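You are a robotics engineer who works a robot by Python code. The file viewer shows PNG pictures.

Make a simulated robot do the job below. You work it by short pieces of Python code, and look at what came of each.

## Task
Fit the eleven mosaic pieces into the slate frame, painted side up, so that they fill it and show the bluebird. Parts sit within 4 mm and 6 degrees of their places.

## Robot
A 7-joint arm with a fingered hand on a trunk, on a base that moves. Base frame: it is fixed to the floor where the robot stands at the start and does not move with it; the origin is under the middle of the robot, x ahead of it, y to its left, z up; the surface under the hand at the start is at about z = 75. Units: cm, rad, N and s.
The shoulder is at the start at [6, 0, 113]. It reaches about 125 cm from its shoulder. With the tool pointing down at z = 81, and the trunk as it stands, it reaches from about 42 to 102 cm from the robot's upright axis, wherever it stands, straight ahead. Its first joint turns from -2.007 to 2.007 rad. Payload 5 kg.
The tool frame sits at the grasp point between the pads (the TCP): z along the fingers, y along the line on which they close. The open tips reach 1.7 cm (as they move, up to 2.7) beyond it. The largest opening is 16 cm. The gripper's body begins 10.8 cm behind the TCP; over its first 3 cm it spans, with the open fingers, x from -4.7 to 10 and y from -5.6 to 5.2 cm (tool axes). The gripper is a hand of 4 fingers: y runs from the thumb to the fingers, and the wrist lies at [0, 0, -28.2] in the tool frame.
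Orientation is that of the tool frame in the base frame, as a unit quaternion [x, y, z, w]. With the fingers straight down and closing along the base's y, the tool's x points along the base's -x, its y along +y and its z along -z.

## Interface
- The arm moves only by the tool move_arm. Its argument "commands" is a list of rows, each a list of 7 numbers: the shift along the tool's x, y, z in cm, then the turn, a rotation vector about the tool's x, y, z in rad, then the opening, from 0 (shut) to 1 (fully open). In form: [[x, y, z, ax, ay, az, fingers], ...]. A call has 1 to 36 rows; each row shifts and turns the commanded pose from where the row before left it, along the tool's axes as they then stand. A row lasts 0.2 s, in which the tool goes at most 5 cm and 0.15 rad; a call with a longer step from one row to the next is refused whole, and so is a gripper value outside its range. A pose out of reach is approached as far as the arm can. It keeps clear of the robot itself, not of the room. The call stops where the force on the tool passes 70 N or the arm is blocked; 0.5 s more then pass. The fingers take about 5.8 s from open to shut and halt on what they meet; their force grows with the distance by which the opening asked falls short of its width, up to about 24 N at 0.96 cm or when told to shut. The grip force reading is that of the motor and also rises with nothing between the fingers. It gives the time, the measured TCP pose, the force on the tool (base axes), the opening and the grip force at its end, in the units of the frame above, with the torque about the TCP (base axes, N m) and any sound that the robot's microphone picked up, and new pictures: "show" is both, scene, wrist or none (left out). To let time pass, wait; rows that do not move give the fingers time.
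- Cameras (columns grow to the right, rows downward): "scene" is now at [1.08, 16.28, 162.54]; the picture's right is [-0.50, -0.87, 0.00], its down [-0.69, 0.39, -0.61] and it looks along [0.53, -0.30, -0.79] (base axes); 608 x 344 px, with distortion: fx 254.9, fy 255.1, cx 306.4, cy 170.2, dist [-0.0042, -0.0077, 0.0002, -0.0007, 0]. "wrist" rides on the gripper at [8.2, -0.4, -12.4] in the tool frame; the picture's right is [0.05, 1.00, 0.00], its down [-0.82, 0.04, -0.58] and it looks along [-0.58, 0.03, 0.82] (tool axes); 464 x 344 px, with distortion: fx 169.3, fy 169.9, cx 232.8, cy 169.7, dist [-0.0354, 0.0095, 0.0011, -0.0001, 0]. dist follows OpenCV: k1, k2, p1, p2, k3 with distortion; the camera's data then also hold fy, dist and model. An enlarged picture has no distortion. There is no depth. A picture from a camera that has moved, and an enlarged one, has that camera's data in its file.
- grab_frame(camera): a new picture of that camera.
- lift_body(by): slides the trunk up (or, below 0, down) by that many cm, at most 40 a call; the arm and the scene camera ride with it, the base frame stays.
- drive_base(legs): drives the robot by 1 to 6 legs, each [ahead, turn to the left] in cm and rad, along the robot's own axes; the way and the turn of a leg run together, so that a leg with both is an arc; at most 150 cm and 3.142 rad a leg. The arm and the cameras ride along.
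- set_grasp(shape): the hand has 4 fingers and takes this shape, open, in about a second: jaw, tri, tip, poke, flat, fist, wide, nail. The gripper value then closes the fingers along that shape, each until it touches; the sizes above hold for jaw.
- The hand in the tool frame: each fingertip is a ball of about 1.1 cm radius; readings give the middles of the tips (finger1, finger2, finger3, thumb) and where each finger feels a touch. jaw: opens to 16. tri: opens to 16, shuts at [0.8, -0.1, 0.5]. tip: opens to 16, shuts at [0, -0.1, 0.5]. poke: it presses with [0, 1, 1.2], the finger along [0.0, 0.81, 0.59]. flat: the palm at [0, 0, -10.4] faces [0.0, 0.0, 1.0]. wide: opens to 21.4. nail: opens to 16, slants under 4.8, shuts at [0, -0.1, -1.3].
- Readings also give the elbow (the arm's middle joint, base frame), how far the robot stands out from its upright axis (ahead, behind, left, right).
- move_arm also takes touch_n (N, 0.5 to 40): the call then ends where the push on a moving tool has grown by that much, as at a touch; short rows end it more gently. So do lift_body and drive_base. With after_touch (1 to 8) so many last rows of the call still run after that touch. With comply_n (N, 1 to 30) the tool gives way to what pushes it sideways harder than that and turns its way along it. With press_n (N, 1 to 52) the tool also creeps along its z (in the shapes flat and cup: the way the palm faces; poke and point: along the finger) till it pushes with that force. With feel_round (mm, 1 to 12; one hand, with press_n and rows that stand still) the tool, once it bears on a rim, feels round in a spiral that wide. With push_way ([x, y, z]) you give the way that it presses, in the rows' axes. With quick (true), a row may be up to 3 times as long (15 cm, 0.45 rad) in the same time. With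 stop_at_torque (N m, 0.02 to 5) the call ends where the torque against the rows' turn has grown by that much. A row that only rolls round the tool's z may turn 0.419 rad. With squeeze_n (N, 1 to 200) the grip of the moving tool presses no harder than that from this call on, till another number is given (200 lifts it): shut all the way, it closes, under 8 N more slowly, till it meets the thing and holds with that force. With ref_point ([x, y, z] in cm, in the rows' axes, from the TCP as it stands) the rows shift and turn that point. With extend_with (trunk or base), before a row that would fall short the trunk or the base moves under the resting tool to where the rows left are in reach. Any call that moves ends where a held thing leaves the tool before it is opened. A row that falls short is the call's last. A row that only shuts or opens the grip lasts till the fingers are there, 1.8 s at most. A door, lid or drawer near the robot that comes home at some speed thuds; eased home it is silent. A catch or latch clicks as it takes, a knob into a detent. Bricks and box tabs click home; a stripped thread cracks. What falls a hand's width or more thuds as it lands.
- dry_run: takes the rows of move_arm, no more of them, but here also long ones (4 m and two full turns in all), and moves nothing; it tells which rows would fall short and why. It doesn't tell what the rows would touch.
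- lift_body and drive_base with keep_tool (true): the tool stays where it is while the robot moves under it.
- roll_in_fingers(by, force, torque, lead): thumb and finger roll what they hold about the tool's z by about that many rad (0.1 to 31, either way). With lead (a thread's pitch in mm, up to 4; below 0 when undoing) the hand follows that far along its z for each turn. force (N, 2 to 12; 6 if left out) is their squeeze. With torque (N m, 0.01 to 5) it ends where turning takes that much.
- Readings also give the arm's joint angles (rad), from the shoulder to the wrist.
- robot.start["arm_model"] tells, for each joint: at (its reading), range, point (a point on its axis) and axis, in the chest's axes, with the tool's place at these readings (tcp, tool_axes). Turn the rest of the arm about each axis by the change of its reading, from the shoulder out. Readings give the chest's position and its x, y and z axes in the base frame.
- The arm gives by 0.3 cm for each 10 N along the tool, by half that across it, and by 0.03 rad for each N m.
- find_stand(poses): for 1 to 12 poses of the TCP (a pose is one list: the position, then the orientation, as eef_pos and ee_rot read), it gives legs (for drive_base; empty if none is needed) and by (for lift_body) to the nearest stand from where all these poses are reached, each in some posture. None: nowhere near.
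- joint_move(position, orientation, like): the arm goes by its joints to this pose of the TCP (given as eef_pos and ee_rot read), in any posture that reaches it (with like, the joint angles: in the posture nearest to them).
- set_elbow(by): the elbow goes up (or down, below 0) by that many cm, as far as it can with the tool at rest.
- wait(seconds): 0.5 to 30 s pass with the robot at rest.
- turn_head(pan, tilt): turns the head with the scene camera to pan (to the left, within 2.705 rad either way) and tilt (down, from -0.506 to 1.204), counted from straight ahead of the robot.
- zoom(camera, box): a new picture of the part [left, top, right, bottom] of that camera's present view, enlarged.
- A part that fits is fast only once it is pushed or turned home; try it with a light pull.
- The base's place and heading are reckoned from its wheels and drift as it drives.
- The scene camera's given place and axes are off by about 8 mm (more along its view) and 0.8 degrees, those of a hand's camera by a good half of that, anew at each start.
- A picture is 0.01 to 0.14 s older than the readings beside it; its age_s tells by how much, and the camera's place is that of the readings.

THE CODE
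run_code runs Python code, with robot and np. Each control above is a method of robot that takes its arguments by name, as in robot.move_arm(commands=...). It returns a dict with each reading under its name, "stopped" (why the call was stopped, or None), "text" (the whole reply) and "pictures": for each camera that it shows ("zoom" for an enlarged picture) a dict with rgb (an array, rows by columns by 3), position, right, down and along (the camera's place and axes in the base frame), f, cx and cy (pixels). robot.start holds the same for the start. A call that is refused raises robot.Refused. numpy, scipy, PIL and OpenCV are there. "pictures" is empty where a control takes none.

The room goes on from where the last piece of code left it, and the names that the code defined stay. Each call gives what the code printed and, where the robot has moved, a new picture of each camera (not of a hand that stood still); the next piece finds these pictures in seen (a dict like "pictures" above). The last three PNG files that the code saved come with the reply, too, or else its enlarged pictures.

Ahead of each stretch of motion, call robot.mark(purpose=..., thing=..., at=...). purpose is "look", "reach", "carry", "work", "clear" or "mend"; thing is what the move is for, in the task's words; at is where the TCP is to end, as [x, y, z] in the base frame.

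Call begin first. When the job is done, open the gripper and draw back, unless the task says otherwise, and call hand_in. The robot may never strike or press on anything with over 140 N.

Request:
begin()

```text
The code runs in /workdir/runs/start0.
clock: 0.0
eef_pos: [66.7, -24.56, 105.19]
ee_rot: [0.0, 1.0, 0.001, 0.0]
contact_force: [0.3, -0.1, -0.4]
torque: [-0.05, -0.03, 0.03]
gripper_width: 16.02
finger_force: 0.2
shape: jaw
fingertips: [[3.01, 8.97, 0.7], [0.0, 8.98, 0.69], [-2.96, 9.03, 0.75], [-0.04, -9.23, 0.42]]
joint angles: [0.679, 0.466, 0.386, 1.74, -0.204, 0.974, -1.785]
elbow: [27.47, -14.88, 155.73]
trunk travel left (down, up): [-48.5, 50.5]
robot x, y, heading: [-0.09, -0.11, 0.003]
stands out: [72.7, 31.0, 35.0, 35.3]
chest position: [-0.03, -0.08, 113.04]
chest axes: [[1.0, 0.0, -0.0001], [0.0, 1.0, 0.0001], [0.0001, -0.0001, 1.0]]
head pan, tilt: [-0.52, 0.911]
at 0 s; pictures: scene, wrist
```

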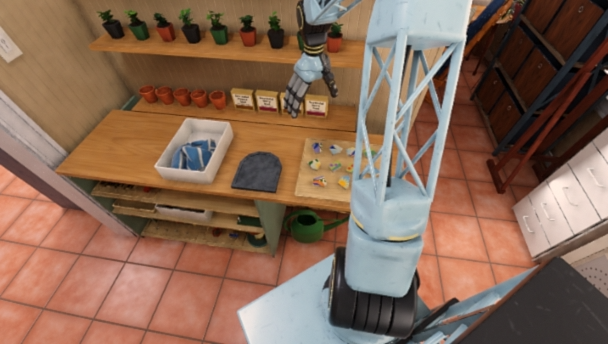

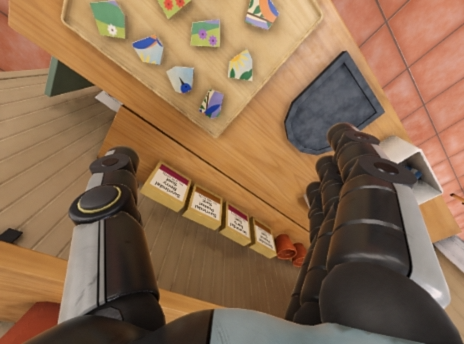

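```python
from PIL import Image
import json
s=robot.start
for k,v in s.items():
    if k not in('pictures','text'): print(k,v)
for c,p in s['pictures'].items():
    print(c,{k:(v if k!='rgb' else v.shape) for k,v in p.items()})
z1=robot.zoom(camera='scene',box=[220,120,400,220])
z2=robot.zoom(camera='wrist',box=[50,0,330,160])
z3=robot.zoom(camera='wrist',box=[270,40,400,170])
for i,z in enumerate((z1,z2,z3)):
    p=z['pictures']['zoom'];print({k:(v if k!='rgb' else v.shape) for k,v in p.items()})
```

```text
stopped None
clock 0.0
eef_pos [66.7, -24.56, 105.19]
ee_rot [0.0, 1.0, 0.001, 0.0]
contact_force [0.3, -0.1, -0.4]
torque [-0.05, -0.03, 0.03]
gripper_width 16.02
finger_force 0.2
shape jaw
fingertips [[3.01, 8.97, 0.7], [0.0, 8.98, 0.69], [-2.96, 9.03, 0.75], [-0.04, -9.23, 0.42]]
joint angles [0.679, 0.466, 0.386, 1.74, -0.204, 0.974, -1.785]
elbow [27.47, -14.88, 155.73]
trunk travel left (down, up) [-48.5, 50.5]
robot x, y, heading [-0.09, -0.11, 0.003]
stands out [72.7, 31.0, 35.0, 35.3]
chest position [-0.03, -0.08, 113.04]
chest axes [[1.0, 0.0, -0.0001], [0.0, 1.0, 0.0001], [0.0001, -0.0001, 1.0]]
head pan, tilt [-0.52, 0.911]
arm_model {'at': [0.67841, 0.4667, 0.38537, 1.74044, -0.20455, 0.97389, -1.78547], 'range': [[-1.95477, 1.95477], [-0.31416, 2.70526], [-2.56563, 2.56563], [0.03491, 2.56563], [-2.86234, 2.86234], [-2.00713, 2.00713], [-3.00197, 3.00197]], 'point': [[5.99, 0.01, -9.99], [5.99, 0.01, 0.01], [11.24, -4.22, 13.38], [27.28, -15.07, 42.79], [41.33, -19.03, 38.0], [66.67, -24.54, 20.4], [66.67, -24.53, 13.4]], 'axis': [[0.0001, -0.0001, -1.0], [0.6276, 0.7786, 0.0], [0.3503, -0.2824, 0.8931], [0.3202, 0.9321, 0.1691], [0.8084, -0.1758, -0.5617], [0.2132, 0.977, 0.001], [0.0007, 0.0009, -1.0]], 'slides': [False, False, False, False, False,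 False, False], 'tcp': [66.69, -24.51, -7.77], 'tool_axes': [[-1.0, 0.0001, -0.0007], [0.0001, 1.0, 0.0009], [0.0007, 0.0009, -1.0]]}
scene {'position': array([  1.08,  16.28, 162.54]), 'right': array([-0.4963, -0.8681,  0.    ]), 'down': array([-0.6863,  0.3924, -0.6124]), 'along': array([ 0.5316, -0.3039, -0.7906]), 'f': 254.9, 'cx': 306.4, 'cy': 170.2, 'fy': 255.1, 'dist': array([-0.0042, -0.0077,  0.0002, -0.0007,  0.    ]), 'model': 'radial', 'age_s': 0.03, 'rgb': (344, 608, 3)}
wrist {'position': array([ 58.54, -24.86, 117.58]), 'right': array([-5.040e-02,  9.988e-01,  5.000e-04]), 'down': array([0.8152, 0.0409, 0.5778]), 'along': array([ 0.577 ,  0.0296, -0.8162]), 'f': 169.3, 'cx': 232.8, 'cy': 169.7, 'fy': 169.9, 'dist': array([-0.0354,  0.0095,  0.0011, -0.0001,  0.    ]), 'model': 'radial', 'age_s': 0.03, 'rgb': (344, 464, 3)}
{'position': array([  1.08,  16.28, 162.54]), 'right': array([-0.4963, -0.8681,  0.    ]), 'down': array([-0.6863,  0.3924, -0.6124]), 'along': array([ 0.5316, -0.3039, -0.7906]), 'f': 859.9, 'cx': 291.4, 'cy': 173.4, 'age_s': 0.03, 'rgb': (346, 608, 3)}
{'position': array([ 58.54, -24.86, 117.58]), 'right': array([-5.040e-02,  9.988e-01,  5.000e-04]), 'down': array([0.8152, 0.0409, 0.5778]), 'along': array([ 0.577 ,  0.0296, -0.8162]), 'f': 271.2, 'cx': 302.7, 'cy': 290.5, 'age_s': 0.03, 'rgb': (348, 464, 3)}
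{'position': array([ 58.54, -24.86, 117.58]), 'right': array([-5.040e-02,  9.988e-01,  5.000e-04]), 'down': array([0.8152, 0.0409, 0.5778]), 'along': array([ 0.577 ,  0.0296, -0.8162]), 'f': 438.3, 'cx': -40.5, 'cy': 347.3, 'age_s': 0.03, 'rgb': (348, 464, 3)}
at 0 s; pictures: 002_zoom.png, 003_zoom.png, 004_zoom.png
```

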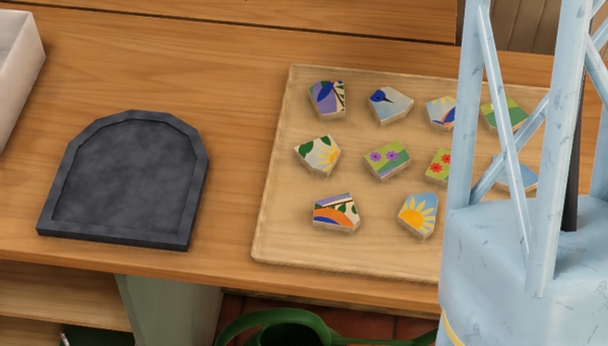

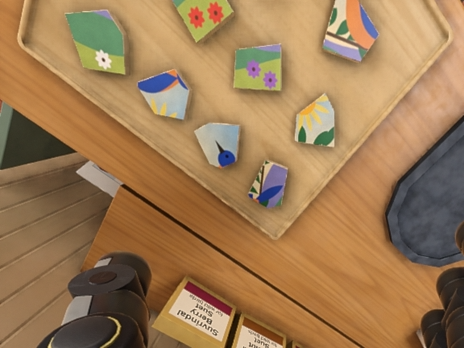

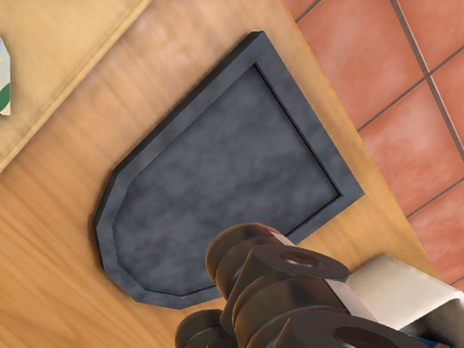

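```python
import cv2, pickle, os
from scipy.spatial.transform import Rotation as Rot
def proj(p,P):
    P=np.asarray(P,float); d=P-p['position']
    x=d@p['right'];y=d@p['down'];z=d@p['along']
    xn=x/z;yn=y/z
    if 'dist' in p:
        k1,k2,p1,p2,k3=p['dist'];r2=xn*xn+yn*yn
        f=1+k1*r2+k2*r2*r2+k3*r2**3
        xn,yn=xn*f+2*p1*xn*yn+p2*(r2+2*xn*xn), yn*f+p1*(r2+2*yn*yn)+2*p2*xn*yn
    return np.stack([p['f']*xn+p['cx'],p.get('fy',p['f'])*yn+p['cy']],-1),z
def ray(p,uv):
    uv=np.asarray(uv,float)
    xn=(uv[...,0]-p['cx'])/p['f'];yn=(uv[...,1]-p['cy'])/p.get('fy',p['f'])
    if 'dist' in p:
        K=np.array([[p['f'],0,p['cx']],[0,p['fy'],p['cy']],[0,0,1]])
        u=cv2.undistortPoints(uv.reshape(-1,1,2),K,np.array(p['dist'])).reshape(uv.shape);xn=u[...,0];yn=u[...,1]
    return xn[...,None]*p['right']+yn[...,None]*p['down']+p['along']
def unproj(p,uv,z):
    r=ray(p,uv);t=(z-p['position'][2])/r[...,2]
    return p['position']+r*t[...,None]
def zoom(cam,box): return robot.zoom(camera=cam,box=[int(b) for b in box])['pictures']['zoom']
S0=robot.start['pictures']['scene'];W0=robot.start['pictures']['wrist']
p=z1['pictures']['zoom']
print(unproj(p,[[38,228],[188,246],[135,110],[292,65],[252,257],[335,212],[326,98]],76))
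p=z3['pictures']['zoom']
print(unproj(p,[[262,31],[364,195],[94,225]],76))
a=zoom('scene',[295,135,395,200]);Image.fromarray(a['rgb']).resize((1216,int(a['rgb'].shape[0]*1216/a['rgb'].shape[1])),Image.LANCZOS).save('a.png');print(a['f'],a['rgb'].shape)
b=zoom('scene',[210,142,310,199]);Image.fromarray(b['rgb']).resize((1216,int(b['rgb'].shape[0]*1216/b['rgb'].shape[1])),Image.LANCZOS).save('b.png')
c=zoom('scene',[130,70,350,195]);Image.fromarray(c['rgb']).resize((1216,int(c['rgb'].shape[0]*1216/c['rgb'].shape[1])),Image.LANCZOS).save('c.png')
```

```text
[[ 67.25382181  13.86290289  76.        ]
 [ 55.87592191  -0.8146534   76.        ]
 [ 79.14770097  -4.02900741  76.        ]
 [ 76.01938991 -26.65908281  76.        ]
 [ 50.71715616  -6.72317303  76.        ]
 [ 51.39340603 -18.6602623   76.        ]
 [ 68.23178735 -27.55210536  76.        ]]
[[ 56.98601077  -1.60755815  76.        ]
 [ 68.65250846  13.47432959  76.        ]
 [ 72.75353507 -11.04554399  76.        ]]
1355.8 (346, 608, 3)
at 0 s; pictures: a.png, b.png, c.png
```

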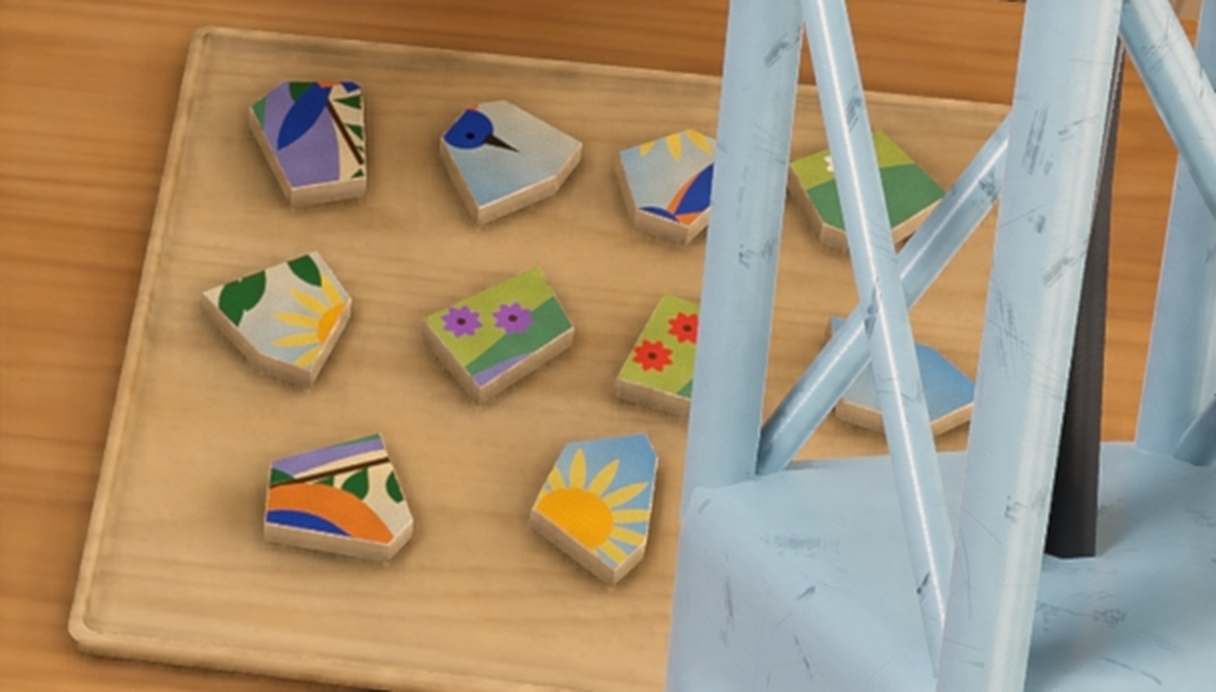

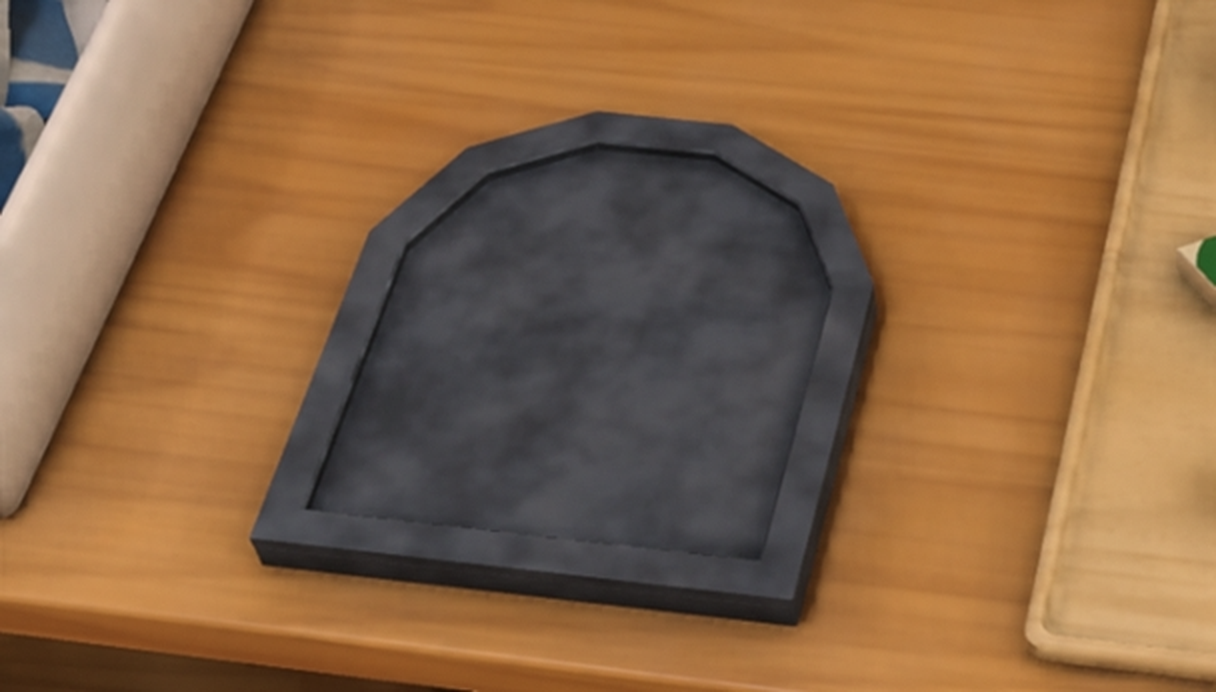

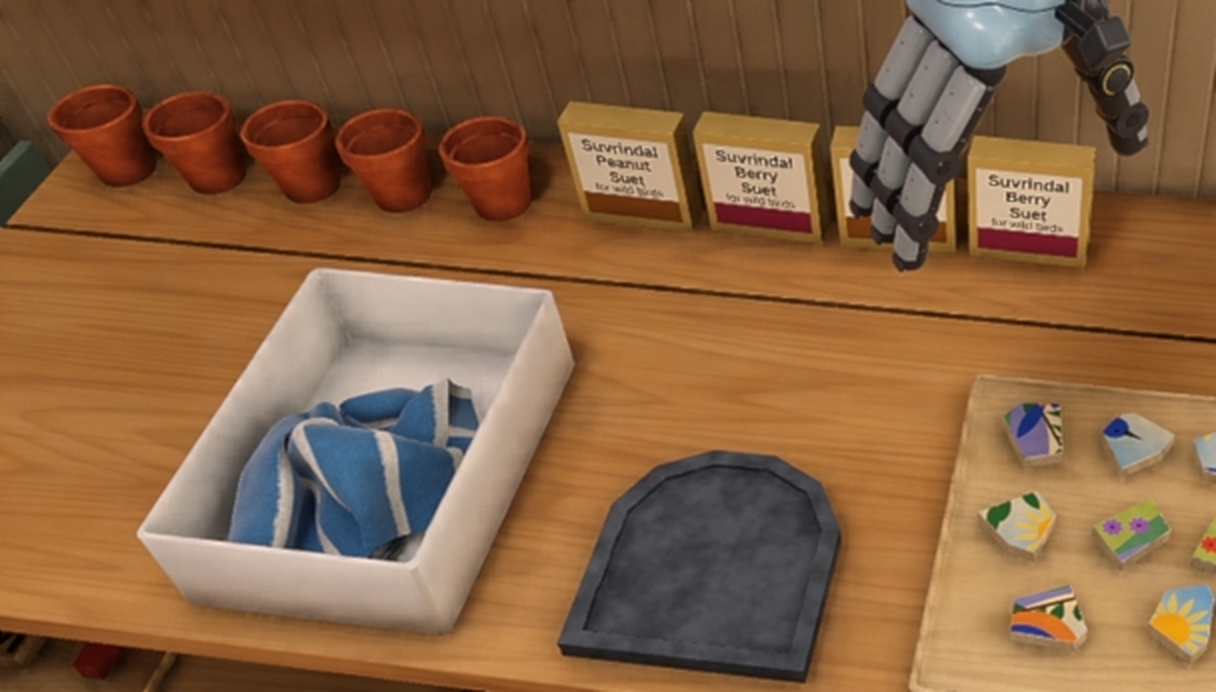

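```python
def ortho(pics,x0,x1,y0,y1,z,res=0.04):
    # image: up = +x, left = +y
    xs=np.arange(x1,x0,-res);ys=np.arange(y1,y0,-res)
    X,Y=np.meshgrid(xs,ys,indexing='ij');P=np.stack([X,Y,np.full_like(X,z)],-1)
    out=np.zeros(X.shape+(3,),np.uint8);best=np.zeros(X.shape)
    for p in pics:
        uv,d=proj(p,P);h,w=p['rgb'].shape[:2]
        m=np.minimum(np.minimum(uv[...,0],w-1-uv[...,0]),np.minimum(uv[...,1],h-1-uv[...,1]))
        m[d<=0]=-1
        im=cv2.remap(p['rgb'],uv[...,0].astype(np.float32),uv[...,1].astype(np.float32),cv2.INTER_CUBIC)
        k=m>best;out[k]=im[k];best[k]=m[k]
    return out
def tiles(cam,l,t,r,b,w,h,ov=0.25):
    nx=int(np.ceil((r-l-w)/(w*(1-ov))))+1;ny=int(np.ceil((b-t-h)/(h*(1-ov))))+1
    return [zoom(cam,[x,y,x+w,y+h]) for x in np.linspace(l,r-w,max(nx,1)).round() for y in np.linspace(t,b-h,max(ny,1)).round()]
WT0=tiles('wrist',56,0,400,170,92,68)
ST0=tiles('scene',215,130,400,205,102,58)
print(len(WT0),len(ST0))
Image.fromarray(ortho(WT0,35,82,-55,-5,76.8,0.045)).save('a.png')
Image.fromarray(ortho(ST0,35,82,-55,-5,76.8,0.045)).save('b.png')
Image.fromarray(np.hstack([ortho(WT0,53,85,-15,17,76,0.045),ortho(ST0,53,85,-15,17,76,0.045)])).save('c.png')
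print(robot.grab_frame(camera='wrist')['text'])
```

```text
15 6
taken
at 0 s; pictures: a.png, b.png, c.png
```

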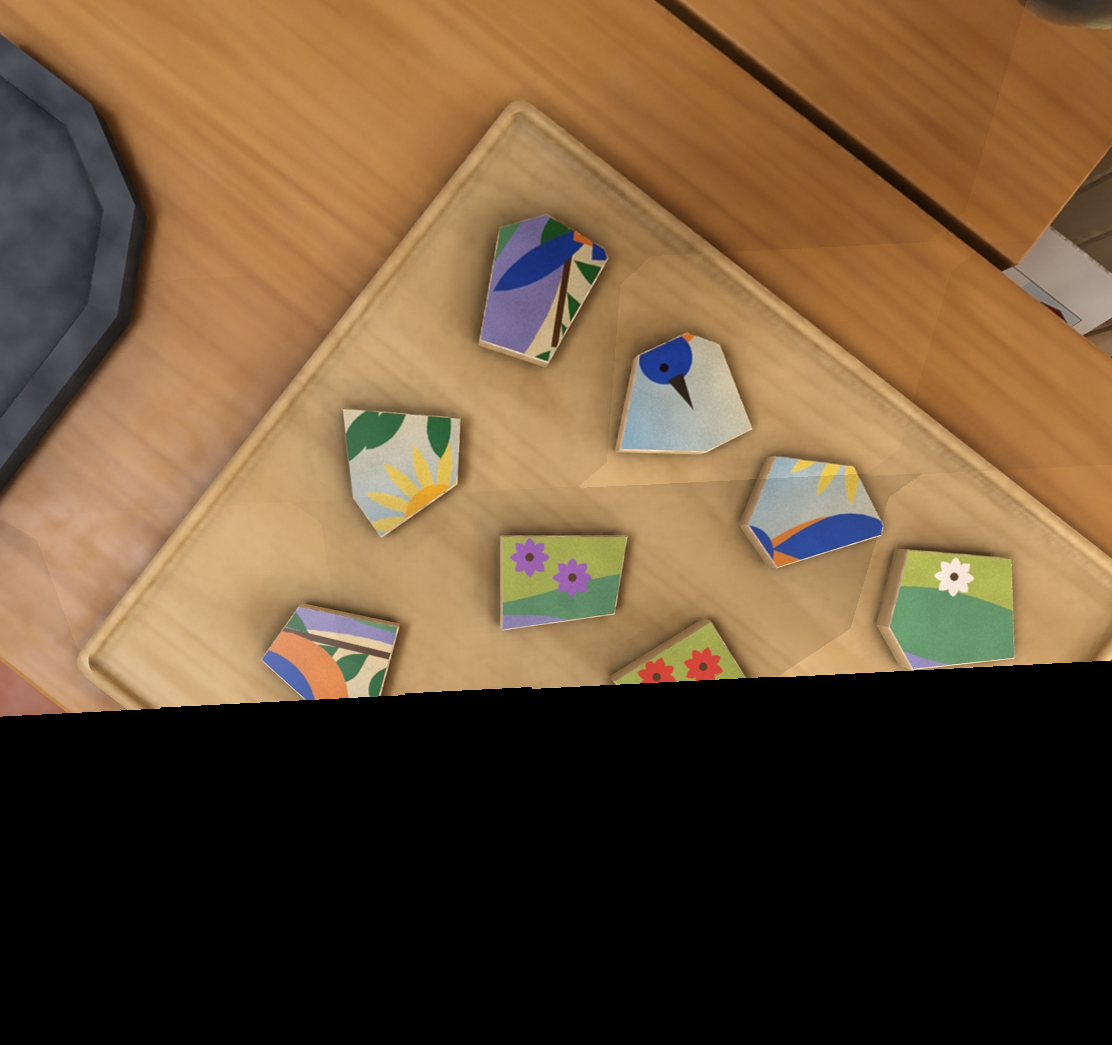

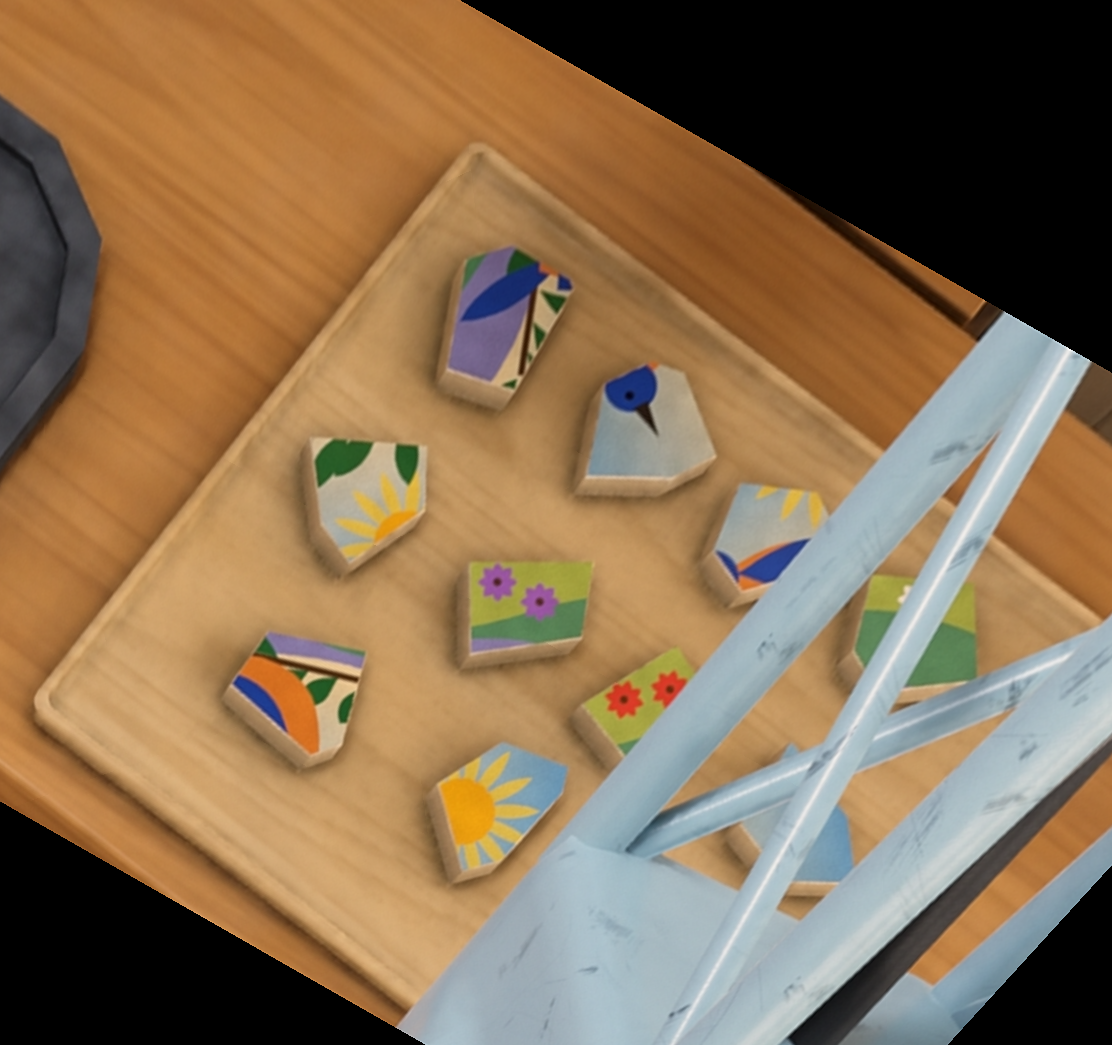

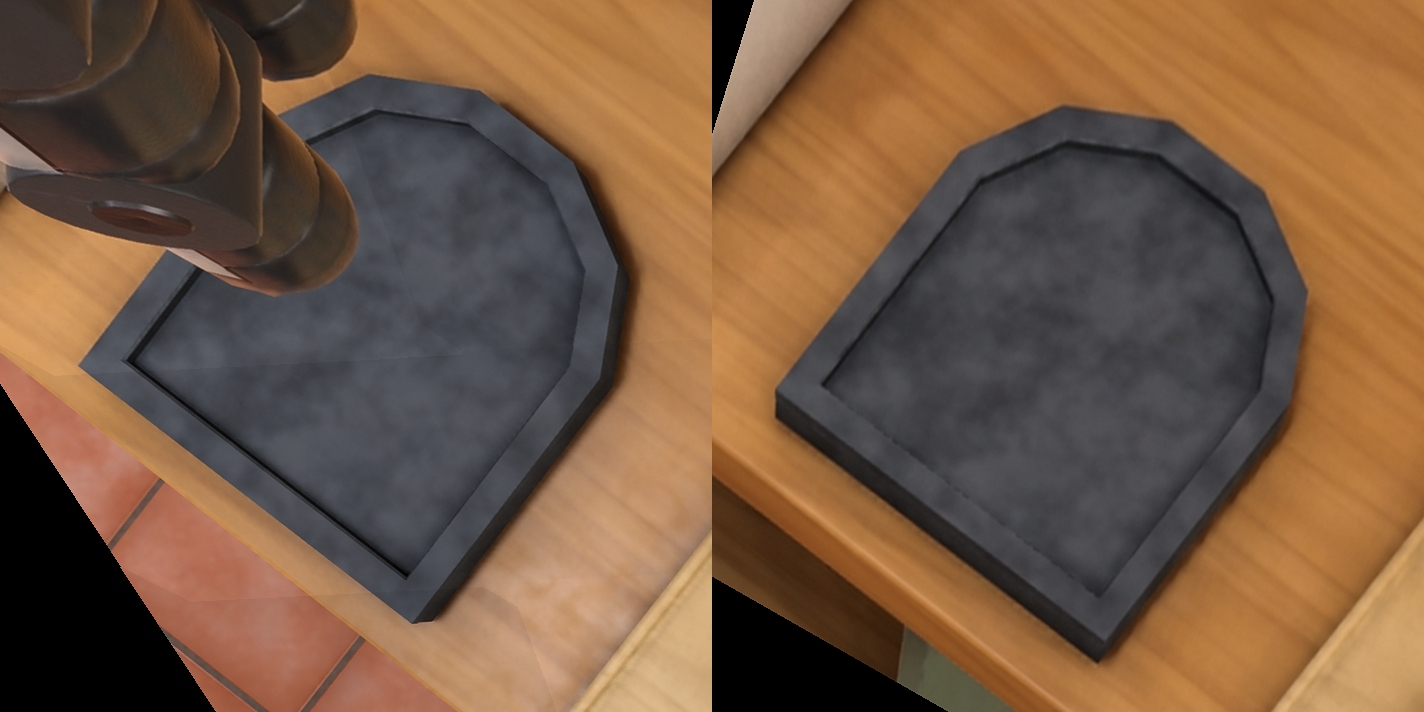

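```python
def big(p,k=2): 
    a=p['rgb'];return cv2.resize(a,None,fx=k,fy=k,interpolation=cv2.INTER_CUBIC)
a=zoom('scene',[262,62,364,120]);Image.fromarray(big(a)).save('a.png')
b=zoom('wrist',[70,135,162,203]);c=zoom('wrist',[305,110,397,178]);Image.fromarray(np.hstack([big(b,1.5),big(c,1.5)])).save('b.png')
b=zoom('wrist',[80,0,172,68]);c=zoom('wrist',[315,45,392,102]);Image.fromarray(np.hstack([big(b,1.5),big(c,1.5)])).save('c.png')
import inspect
print([m for m in dir(robot) if not m.startswith('_')])
```

```text
['Refused', 'start']
at 0 s; pictures: a.png, b.png, c.png
```

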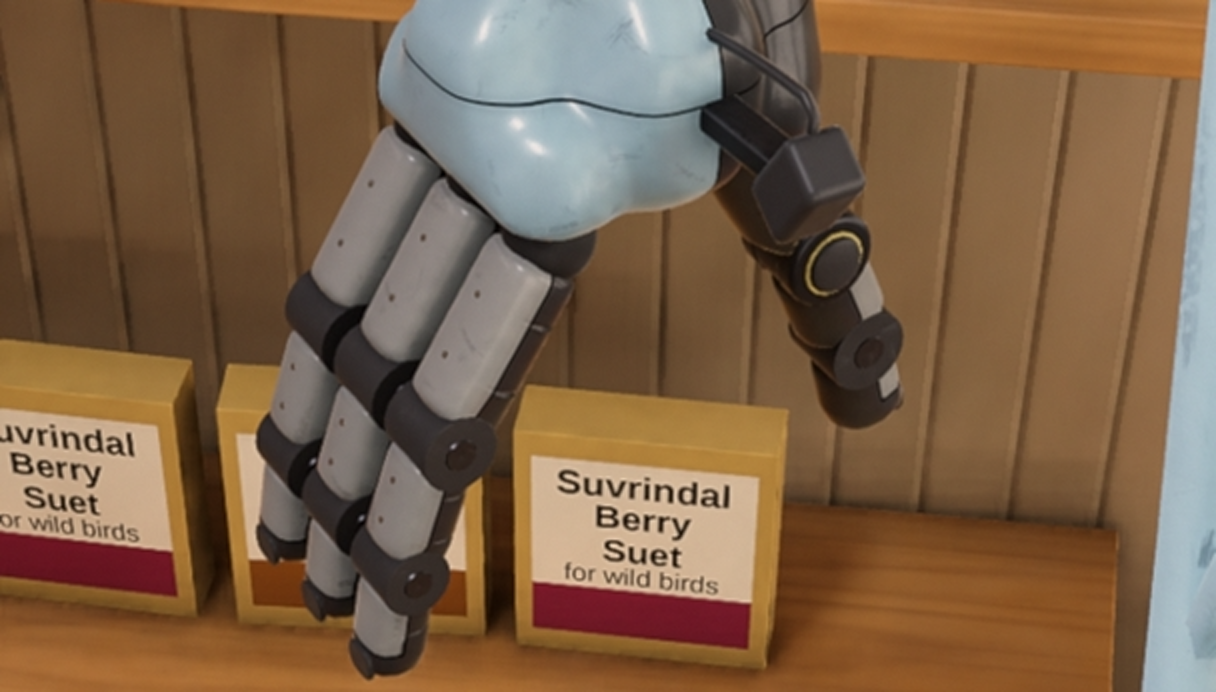

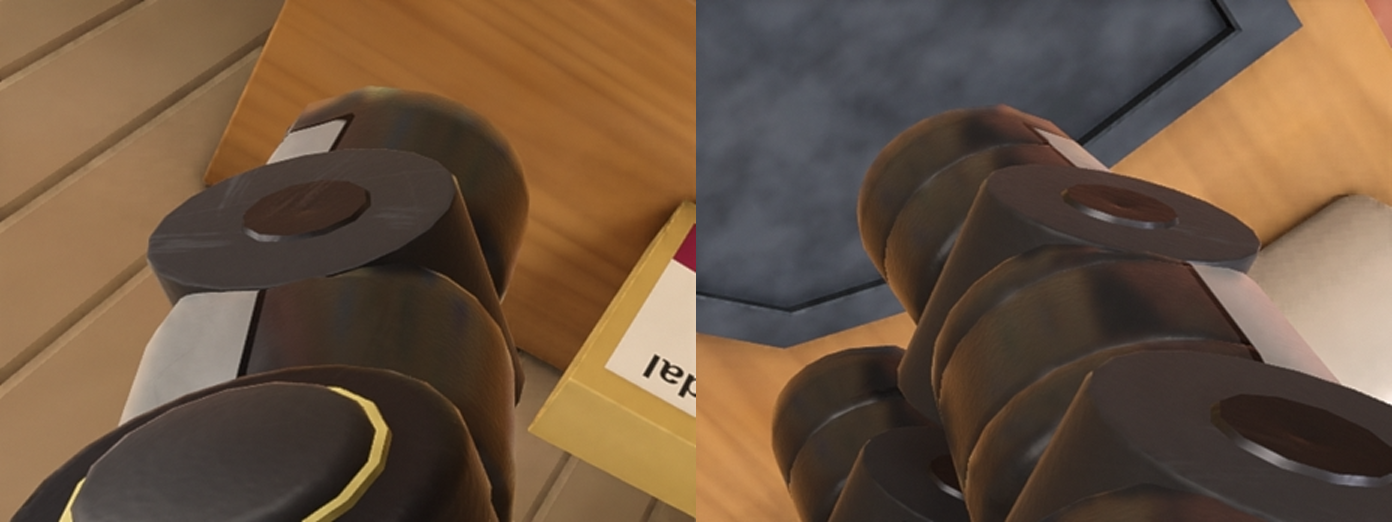

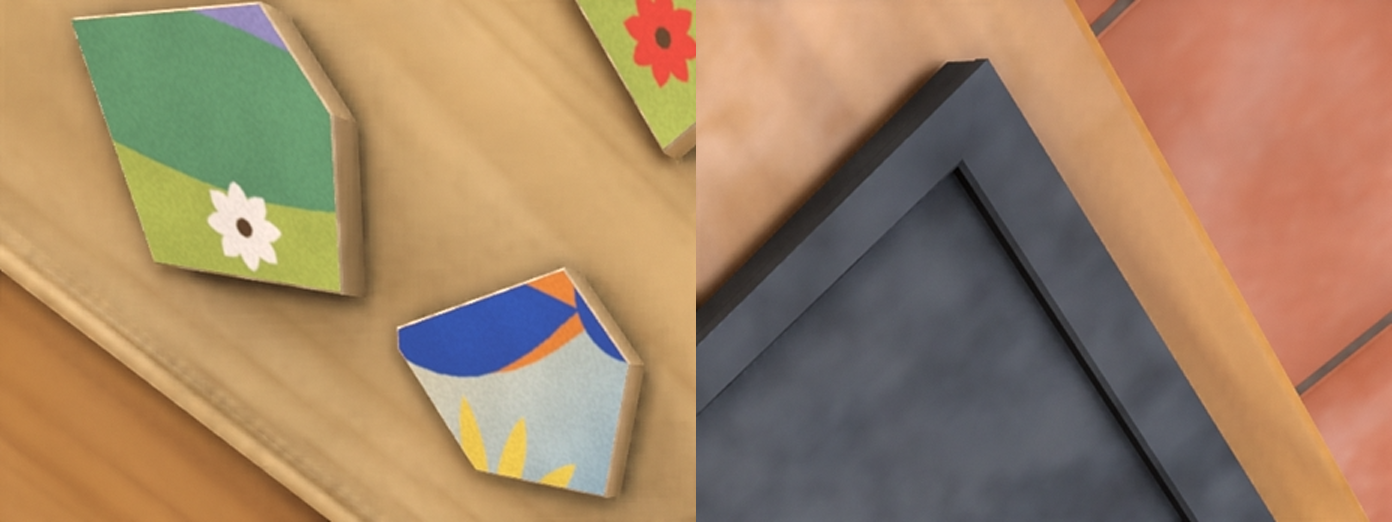

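```python
def Ryaw(deg): return Rot.from_euler('z',deg,degrees=True)*Rot.from_quat([0,1,0,0])
def yaw_of(R):
    M=R.as_matrix();return np.degrees(np.arctan2(-M[1,0],-M[0,0]))
ST={'pos':np.array(robot.start['eef_pos']),'R':Rot.from_quat(robot.start['ee_rot']),'open':16.0,'yaw':0.0}
LOG=[]
def brief(r):
    R=Rot.from_quat(r['ee_rot'])
    print('t',r['clock'],'pos',r['eef_pos'],'yaw %.2f'%yaw_of(R),'zax',R.as_matrix()[:,2].round(4),'F',r['contact_force'],'w',r['gripper_width'],'ff',r['finger_force'],'stop',r['stopped'])
    print('   tips',r['fingertips'],{k:v for k,v in r.items() if 'touch' in k or 'sound' in k})
def rows_from(poses):
    # poses: list of (pos,R,open_cm)
    p,R=ST['pos'],ST['R'];rows=[]
    for q,Q,o in poses:
        d=R.inv().apply(np.asarray(q)-p);w=(R.inv()*Q).as_rotvec()
        rows.append([*map(float,d),*map(float,w),float(np.clip(o/16,0,1))]);p,R=np.asarray(q,float),Q
    return rows
def line(pos,yaw,op,step=4.0,astep=7.5,n=None):
    p0=ST['pos'];y0=ST['yaw'];pos=np.asarray(pos,float)
    if n is None: n=int(max(1,np.ceil(np.linalg.norm(pos-p0)/step),np.ceil(abs(yaw-y0)/astep)))
    return [(p0+(pos-p0)*i/n,y0+(yaw-y0)*i/n,op) for i in range(1,n+1)]
def run(path,**kw):
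    global last
    poses=[(p,Ryaw(y),o) for p,y,o in path]
    r=robot.move_arm(commands=rows_from(poses),**kw)
    ST.update(pos=np.array(path[-1][0],float),R=poses[-1][1],open=path[-1][2],yaw=path[-1][1])
    last=r;LOG.append((dict(ST),{k:v for k,v in r.items() if k!='pictures'}))
    print('cmd',ST['pos'].round(2),round(ST['yaw'],2),ST['open']);brief(r)
    if r['stopped']: print(r['text'])
    return r
VIEWS=[dict(name='v0',r=robot.start,W=WT0,S=ST0)]
robot.mark(purpose='reach',thing='mosaic piece with red flowers',at=[47.5,-33.5,96])
r=robot.set_grasp(shape='tip');print(r['text'])
path=line([47.5,-33.5,96],-50,9.0,n=10)
print(robot.dry_run(commands=rows_from([(p,Ryaw(y),o) for p,y,o in path]))['text'])
r=run(path);print(r['text'])
```

```text
clock: 0.9
eef_pos: [66.7, -24.56, 105.19]
ee_rot: [0.0, 1.0, 0.001, 0.0]
contact_force: [-0.3, 0.0, 0.2]
torque: [0.01, 0.03, 0.02]
gripper_width: 16.02
finger_force: 0.1
shape: tip
fingertips: [[3.01, 12.15, -1.18], [0.0, 8.98, 0.69], [-2.92, 12.21, -1.18], [-0.04, -9.25, 0.44]]
joint angles: [0.679, 0.466, 0.386, 1.74, -0.204, 0.974, -1.785]
elbow: [27.47, -14.88, 155.73]
trunk travel left (down, up): [-48.5, 50.5]
robot x, y, heading: [-0.09, -0.11, 0.003]
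stands out: [72.7, 31.0, 35.0, 35.4]
chest position: [-0.03, -0.08, 113.04]
chest axes: [[1.0, 0.0, -0.0001], [0.0, 1.0, 0.0], [0.0001, 0.0, 1.0]]
head pan, tilt: [-0.52, 0.911]
every row is in reach
fingertips at the last pose, as now bent (base frame): [[54.9, -23.3, 97.2], [54.4, -27.7, 95.3], [58.8, -27.9, 97.2], [40.4, -39.4, 95.6]]
cmd [ 47.5 -33.5  96. ] -50.0 9.0
t 3.5 pos [47.87, -33.46, 95.85] yaw -50.05 zax [ 4.5e-03  1.0e-04 -1.0e+00] F [-0.8, 0.7, 0.0] w 9.07 ff 0.0 stop None
   tips [[3.03, 12.43, -1.43], [0.06, 5.56, 0.65], [-3.04, 12.53, -1.47], [-0.01, -5.82, 0.34]] {}
clock: 3.5
eef_pos: [47.87, -33.46, 95.85]
ee_rot: [0.423, 0.906, 0.001, 0.002]
contact_force: [-0.8, 0.7, 0.0]
torque: [-0.01, 0.0, -0.02]
gripper_width: 9.07
finger_force: 0.0
shape: tip
fingertips: [[3.03, 12.43, -1.43], [0.06, 5.56, 0.65], [-3.04, 12.53, -1.47], [-0.01, -5.82, 0.34]]
joint angles: [0.796, 0.37, 0.14, 2.121, -0.079, 0.653, -1.3]
elbow: [21.8, -15.47, 157.87]
joints allow a turn about the tool's z of: [5.411, -2.618]
trunk travel left (down, up): [-48.5, 50.5]
robot x, y, heading: [-0.09, -0.11, 0.003]
stands out: [61.1, 31.0, 35.0, 40.7]
chest position: [-0.03, -0.06, 113.04]
chest axes: [[1.0, 0.0001, -0.0001], [-0.0001, 1.0, -0.0001], [0.0001, 0.0001, 1.0]]
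head pan, tilt: [-0.518, 0.911]
at 3 s; pictures: scene, wrist
```

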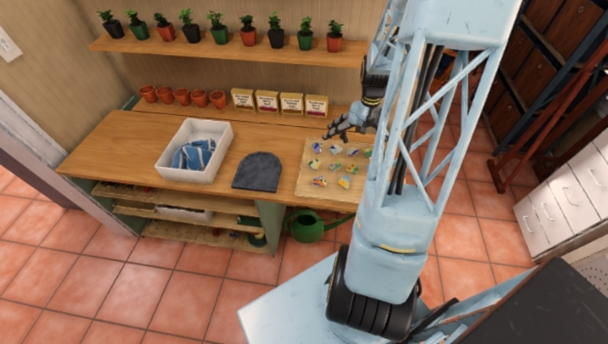

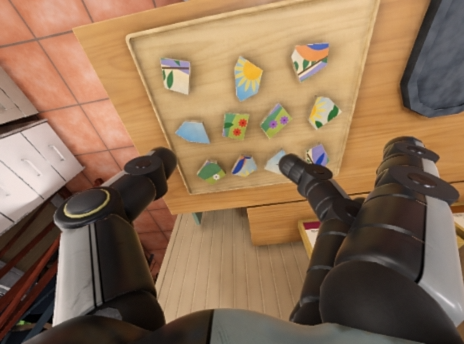

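```python
g=robot.grab_frame(camera='wrist');print({k:v for k,v in g.items() if k!='pictures'})
p=g['pictures']['wrist'];print({k:v for k,v in p.items() if k!='rgb'})
def camR(p): return Rot.from_matrix(np.stack([p['right'],p['down'],p['along']],1))
R0=Rot.from_quat(robot.start['ee_rot']);
print(R0.inv().apply(W0['position']-robot.start['eef_pos']),(R0.inv()*camR(W0)).as_matrix().T)
R1=Rot.from_quat(r['ee_rot'])
print(R1.inv().apply(p['position']-r['eef_pos']),(R1.inv()*camR(p)).as_matrix().T)
WT1=tiles('wrist',120,0,464,200,78,58)
ST1=tiles('scene',215,100,400,205,102,58)
VIEWS.append(dict(name='v1',r=r,W=WT1,S=ST1))
print(len(WT1),WT1[-1]['position'])
Image.fromarray(ortho(WT1,32,76,-55,-12,76.8,0.035)).save('a.png')
Image.fromarray(big(zoom('scene',[305,95,407,153]))).save('b.png')
```

```text
{'stopped': None, 'text': 'taken', 'taken': ''}
{'position': array([ 42.1 , -27.33, 108.32]), 'right': array([0.7335, 0.6796, 0.0034]), 'down': array([ 0.5529, -0.5996,  0.5787]), 'along': array([ 0.3954, -0.4226, -0.8155]), 'f': 169.3, 'cx': 232.8, 'cy': 169.7, 'fy': 169.9, 'dist': array([-0.0354,  0.0095,  0.0011, -0.0001,  0.    ]), 'model': 'radial', 'age_s': 0.028}
[  8.16        -0.27521942 -12.39057522] [[ 0.05044013  0.99872599  0.00148217]
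 [-0.81517567  0.04202734 -0.57768705]
 [-0.57701336  0.02793038  0.81625699]]
[  8.36959183  -0.44404239 -12.49493734] [[ 5.00965433e-02  9.98744379e-01 -5.19664563e-05]
 [-8.16218102e-01  4.09111264e-02 -5.76293580e-01]
 [-5.75567847e-01  2.89127322e-02  8.17242747e-01]]
30 [ 42.1  -27.33 108.32]
at 3 s; pictures: a.png, b.png
```

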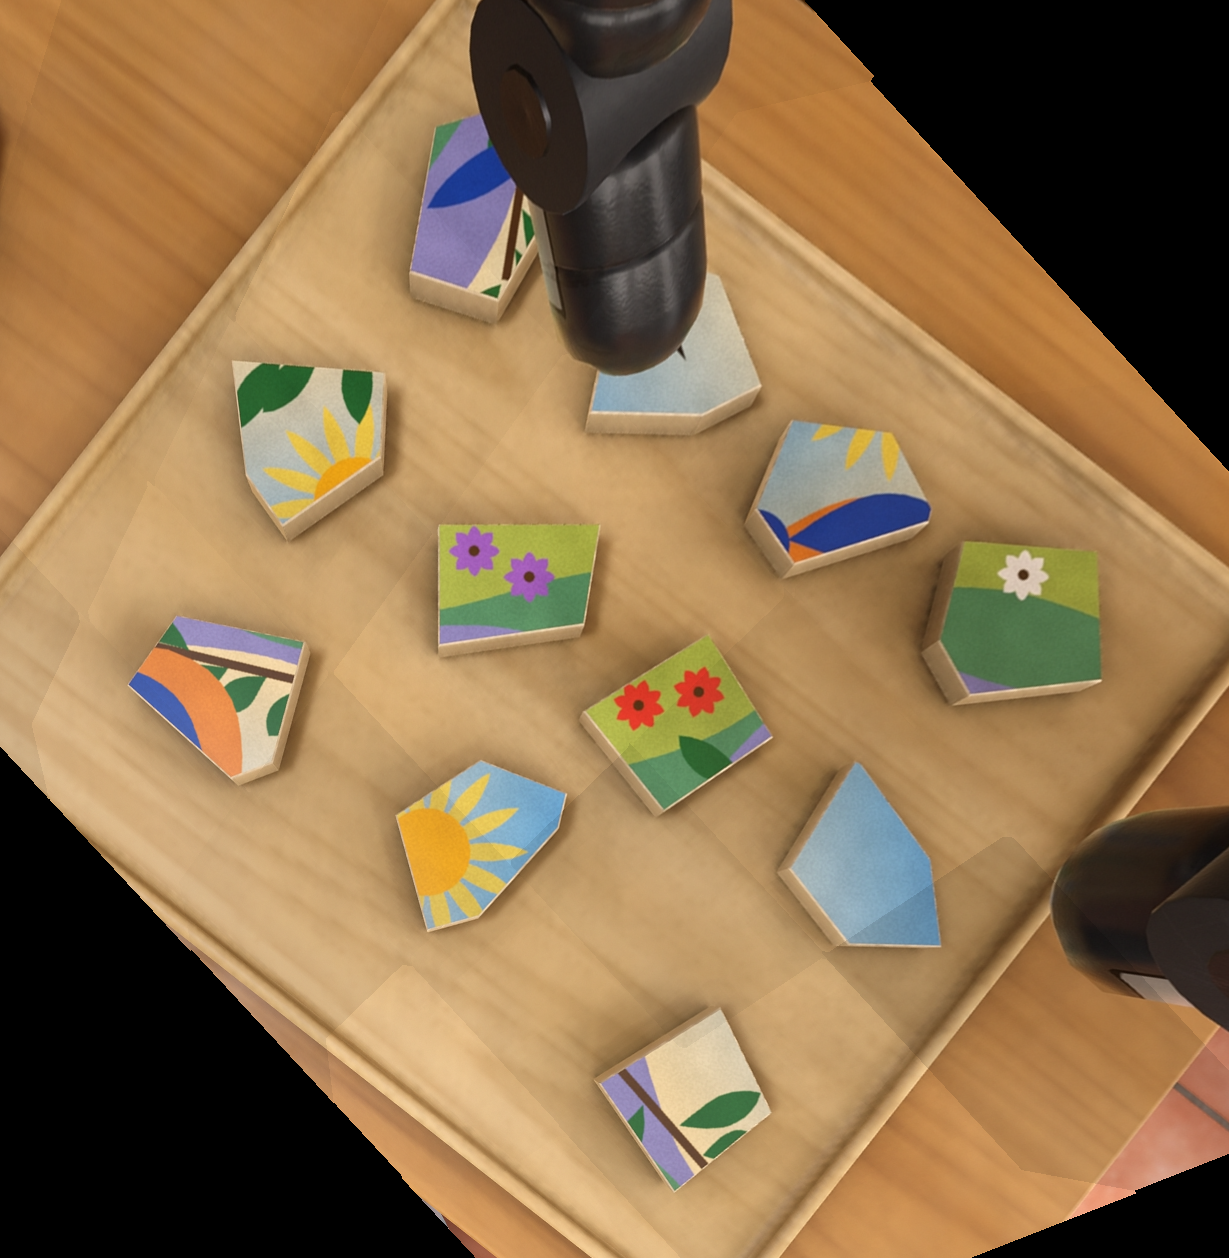

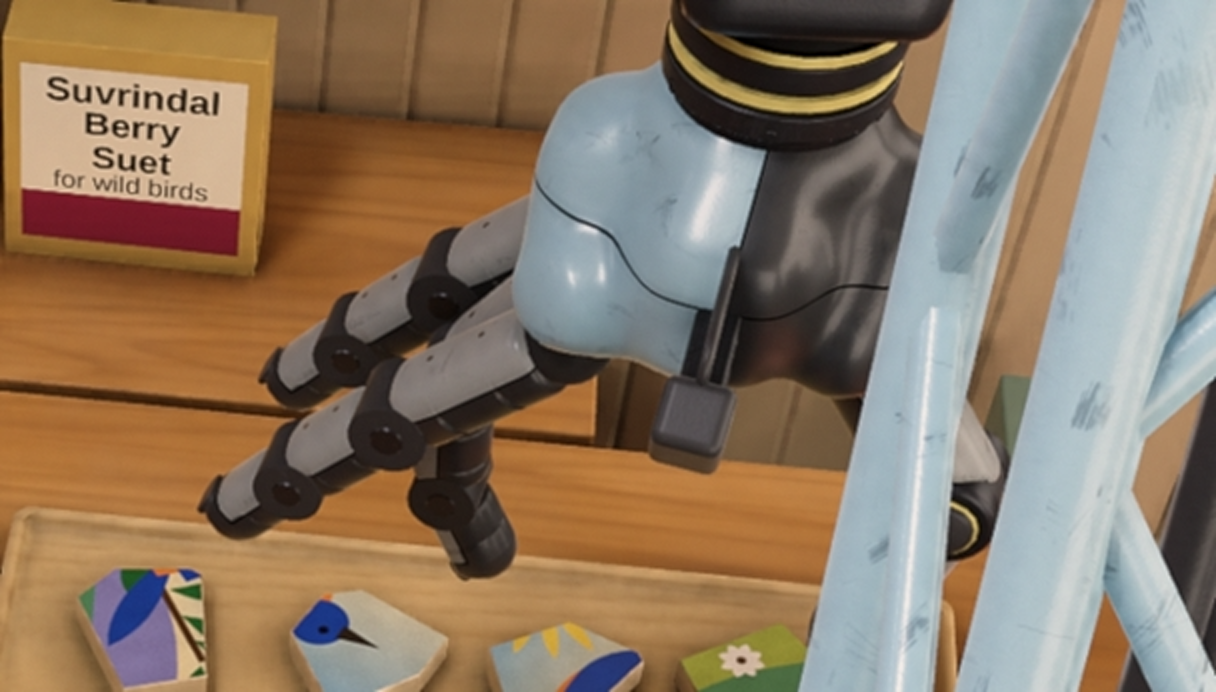

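```python
def px1(l): l=np.array(l,float);return np.c_[76-l[:,1]*.035,-12-l[:,0]*.035]
def px0(l): l=np.array(l,float);return np.c_[82-l[:,1]*.045,-5-l[:,0]*.045]
init={'E':px1([(233,360),(386,373),(382,459),(283,525),(246,475)]),
'F':px1([(439,524),(600,525),(583,624),(440,644)]),
'G':px1([(586,714),(709,634),(773,736),(663,812)]),
'H':px1([(175,616),(304,642),(274,755),(233,777),(129,684)]),
'I':px1([(397,816),(480,760),(566,794),(559,827),(478,917),(427,931)]),
'J':px1([(857,762),(931,860),(941,947),(847,945),(789,872)]),
'K':px1([(600,1082),(722,1009),(771,1112),(675,1192)]),
'C':px1([(791,420),(892,432),(930,508),(928,521),(792,563),(756,508)]),
'D':px1([(963,541),(1099,550),(1102,680),(971,695),(940,640)]),
'A':px0([(499,226),(547,214),(604,247),(607,259),(548,362),(481,341)]),
'B':px0([(638,355),(687,333),(720,344),(752,429),(707,452),(621,450)])}
def at3(xy,z): xy=np.asarray(xy,float);return np.concatenate([xy,np.full(xy.shape[:-1]+(1,),z)],-1)
def zoom_at(cam,P,margin=6):
    full=robot.grab_frame(camera=cam)['pictures'][cam]
    uv,_=proj(full,np.atleast_2d(P));h,w=full['rgb'].shape[:2]
    lo=uv.min(0)-margin;hi=uv.max(0)+margin;c=(lo+hi)/2
    k=max((hi[0]-lo[0])/w,(hi[1]-lo[1])/h,1/6);k=min(k,1);bw=np.ceil(w*k);bh=np.ceil(h*k)
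    l=np.clip(round(c[0]-bw/2),0,w-bw);t=np.clip(round(c[1]-bh/2),0,h-bh)
    return zoom(cam,[l,t,l+bw,t+bh])
def best_tile(T,P):
    def m(p):
        uv,_=proj(p,P);h,w=p['rgb'].shape[:2]
        return min(uv[:,0].min(),w-1-uv[:,0].max(),uv[:,1].min(),h-1-uv[:,1].max())
    b=max(T,key=m);return b,m(b)
Z1={k:zoom_at('wrist',at3(init[k],76.8)) for k in init}
SRC={k:[Z1[k]] for k in init}
for k in 'AB':
    b,m=best_tile(WT0,at3(init[k],76.8));print(k,m);SRC[k]=[b] if m>3 else WT0
ims=[]
for k in 'ABCDEFGHIJK':
    c=(init[k].min(0)+init[k].max(0))/2;res=0.015
    im=ortho(SRC[k],c[0]-3.9,c[0]+3.9,c[1]-3.9,c[1]+3.9,76.8,res)[:520,:520].copy()
    for v in init[k]:
        cv2.circle(im,(int(round((c[1]+3.9-v[1])/res)),int(round((c[0]+3.9-v[0])/res))),2,(255,0,0),-1)
    cv2.putText(im,k,(10,30),0,1,(0,0,0),2);ims.append(im)
ims.append(np.zeros_like(im))
Image.fromarray(np.vstack([np.hstack(ims[:3]),np.hstack(ims[3:6])])).save('a.png')
Image.fromarray(np.vstack([np.hstack(ims[6:9]),np.hstack(ims[9:])])).save('b.png')
```

```text
A 3.2497856350717598
B 83.06505939735462
at 3 s; pictures: a.png, b.png
```

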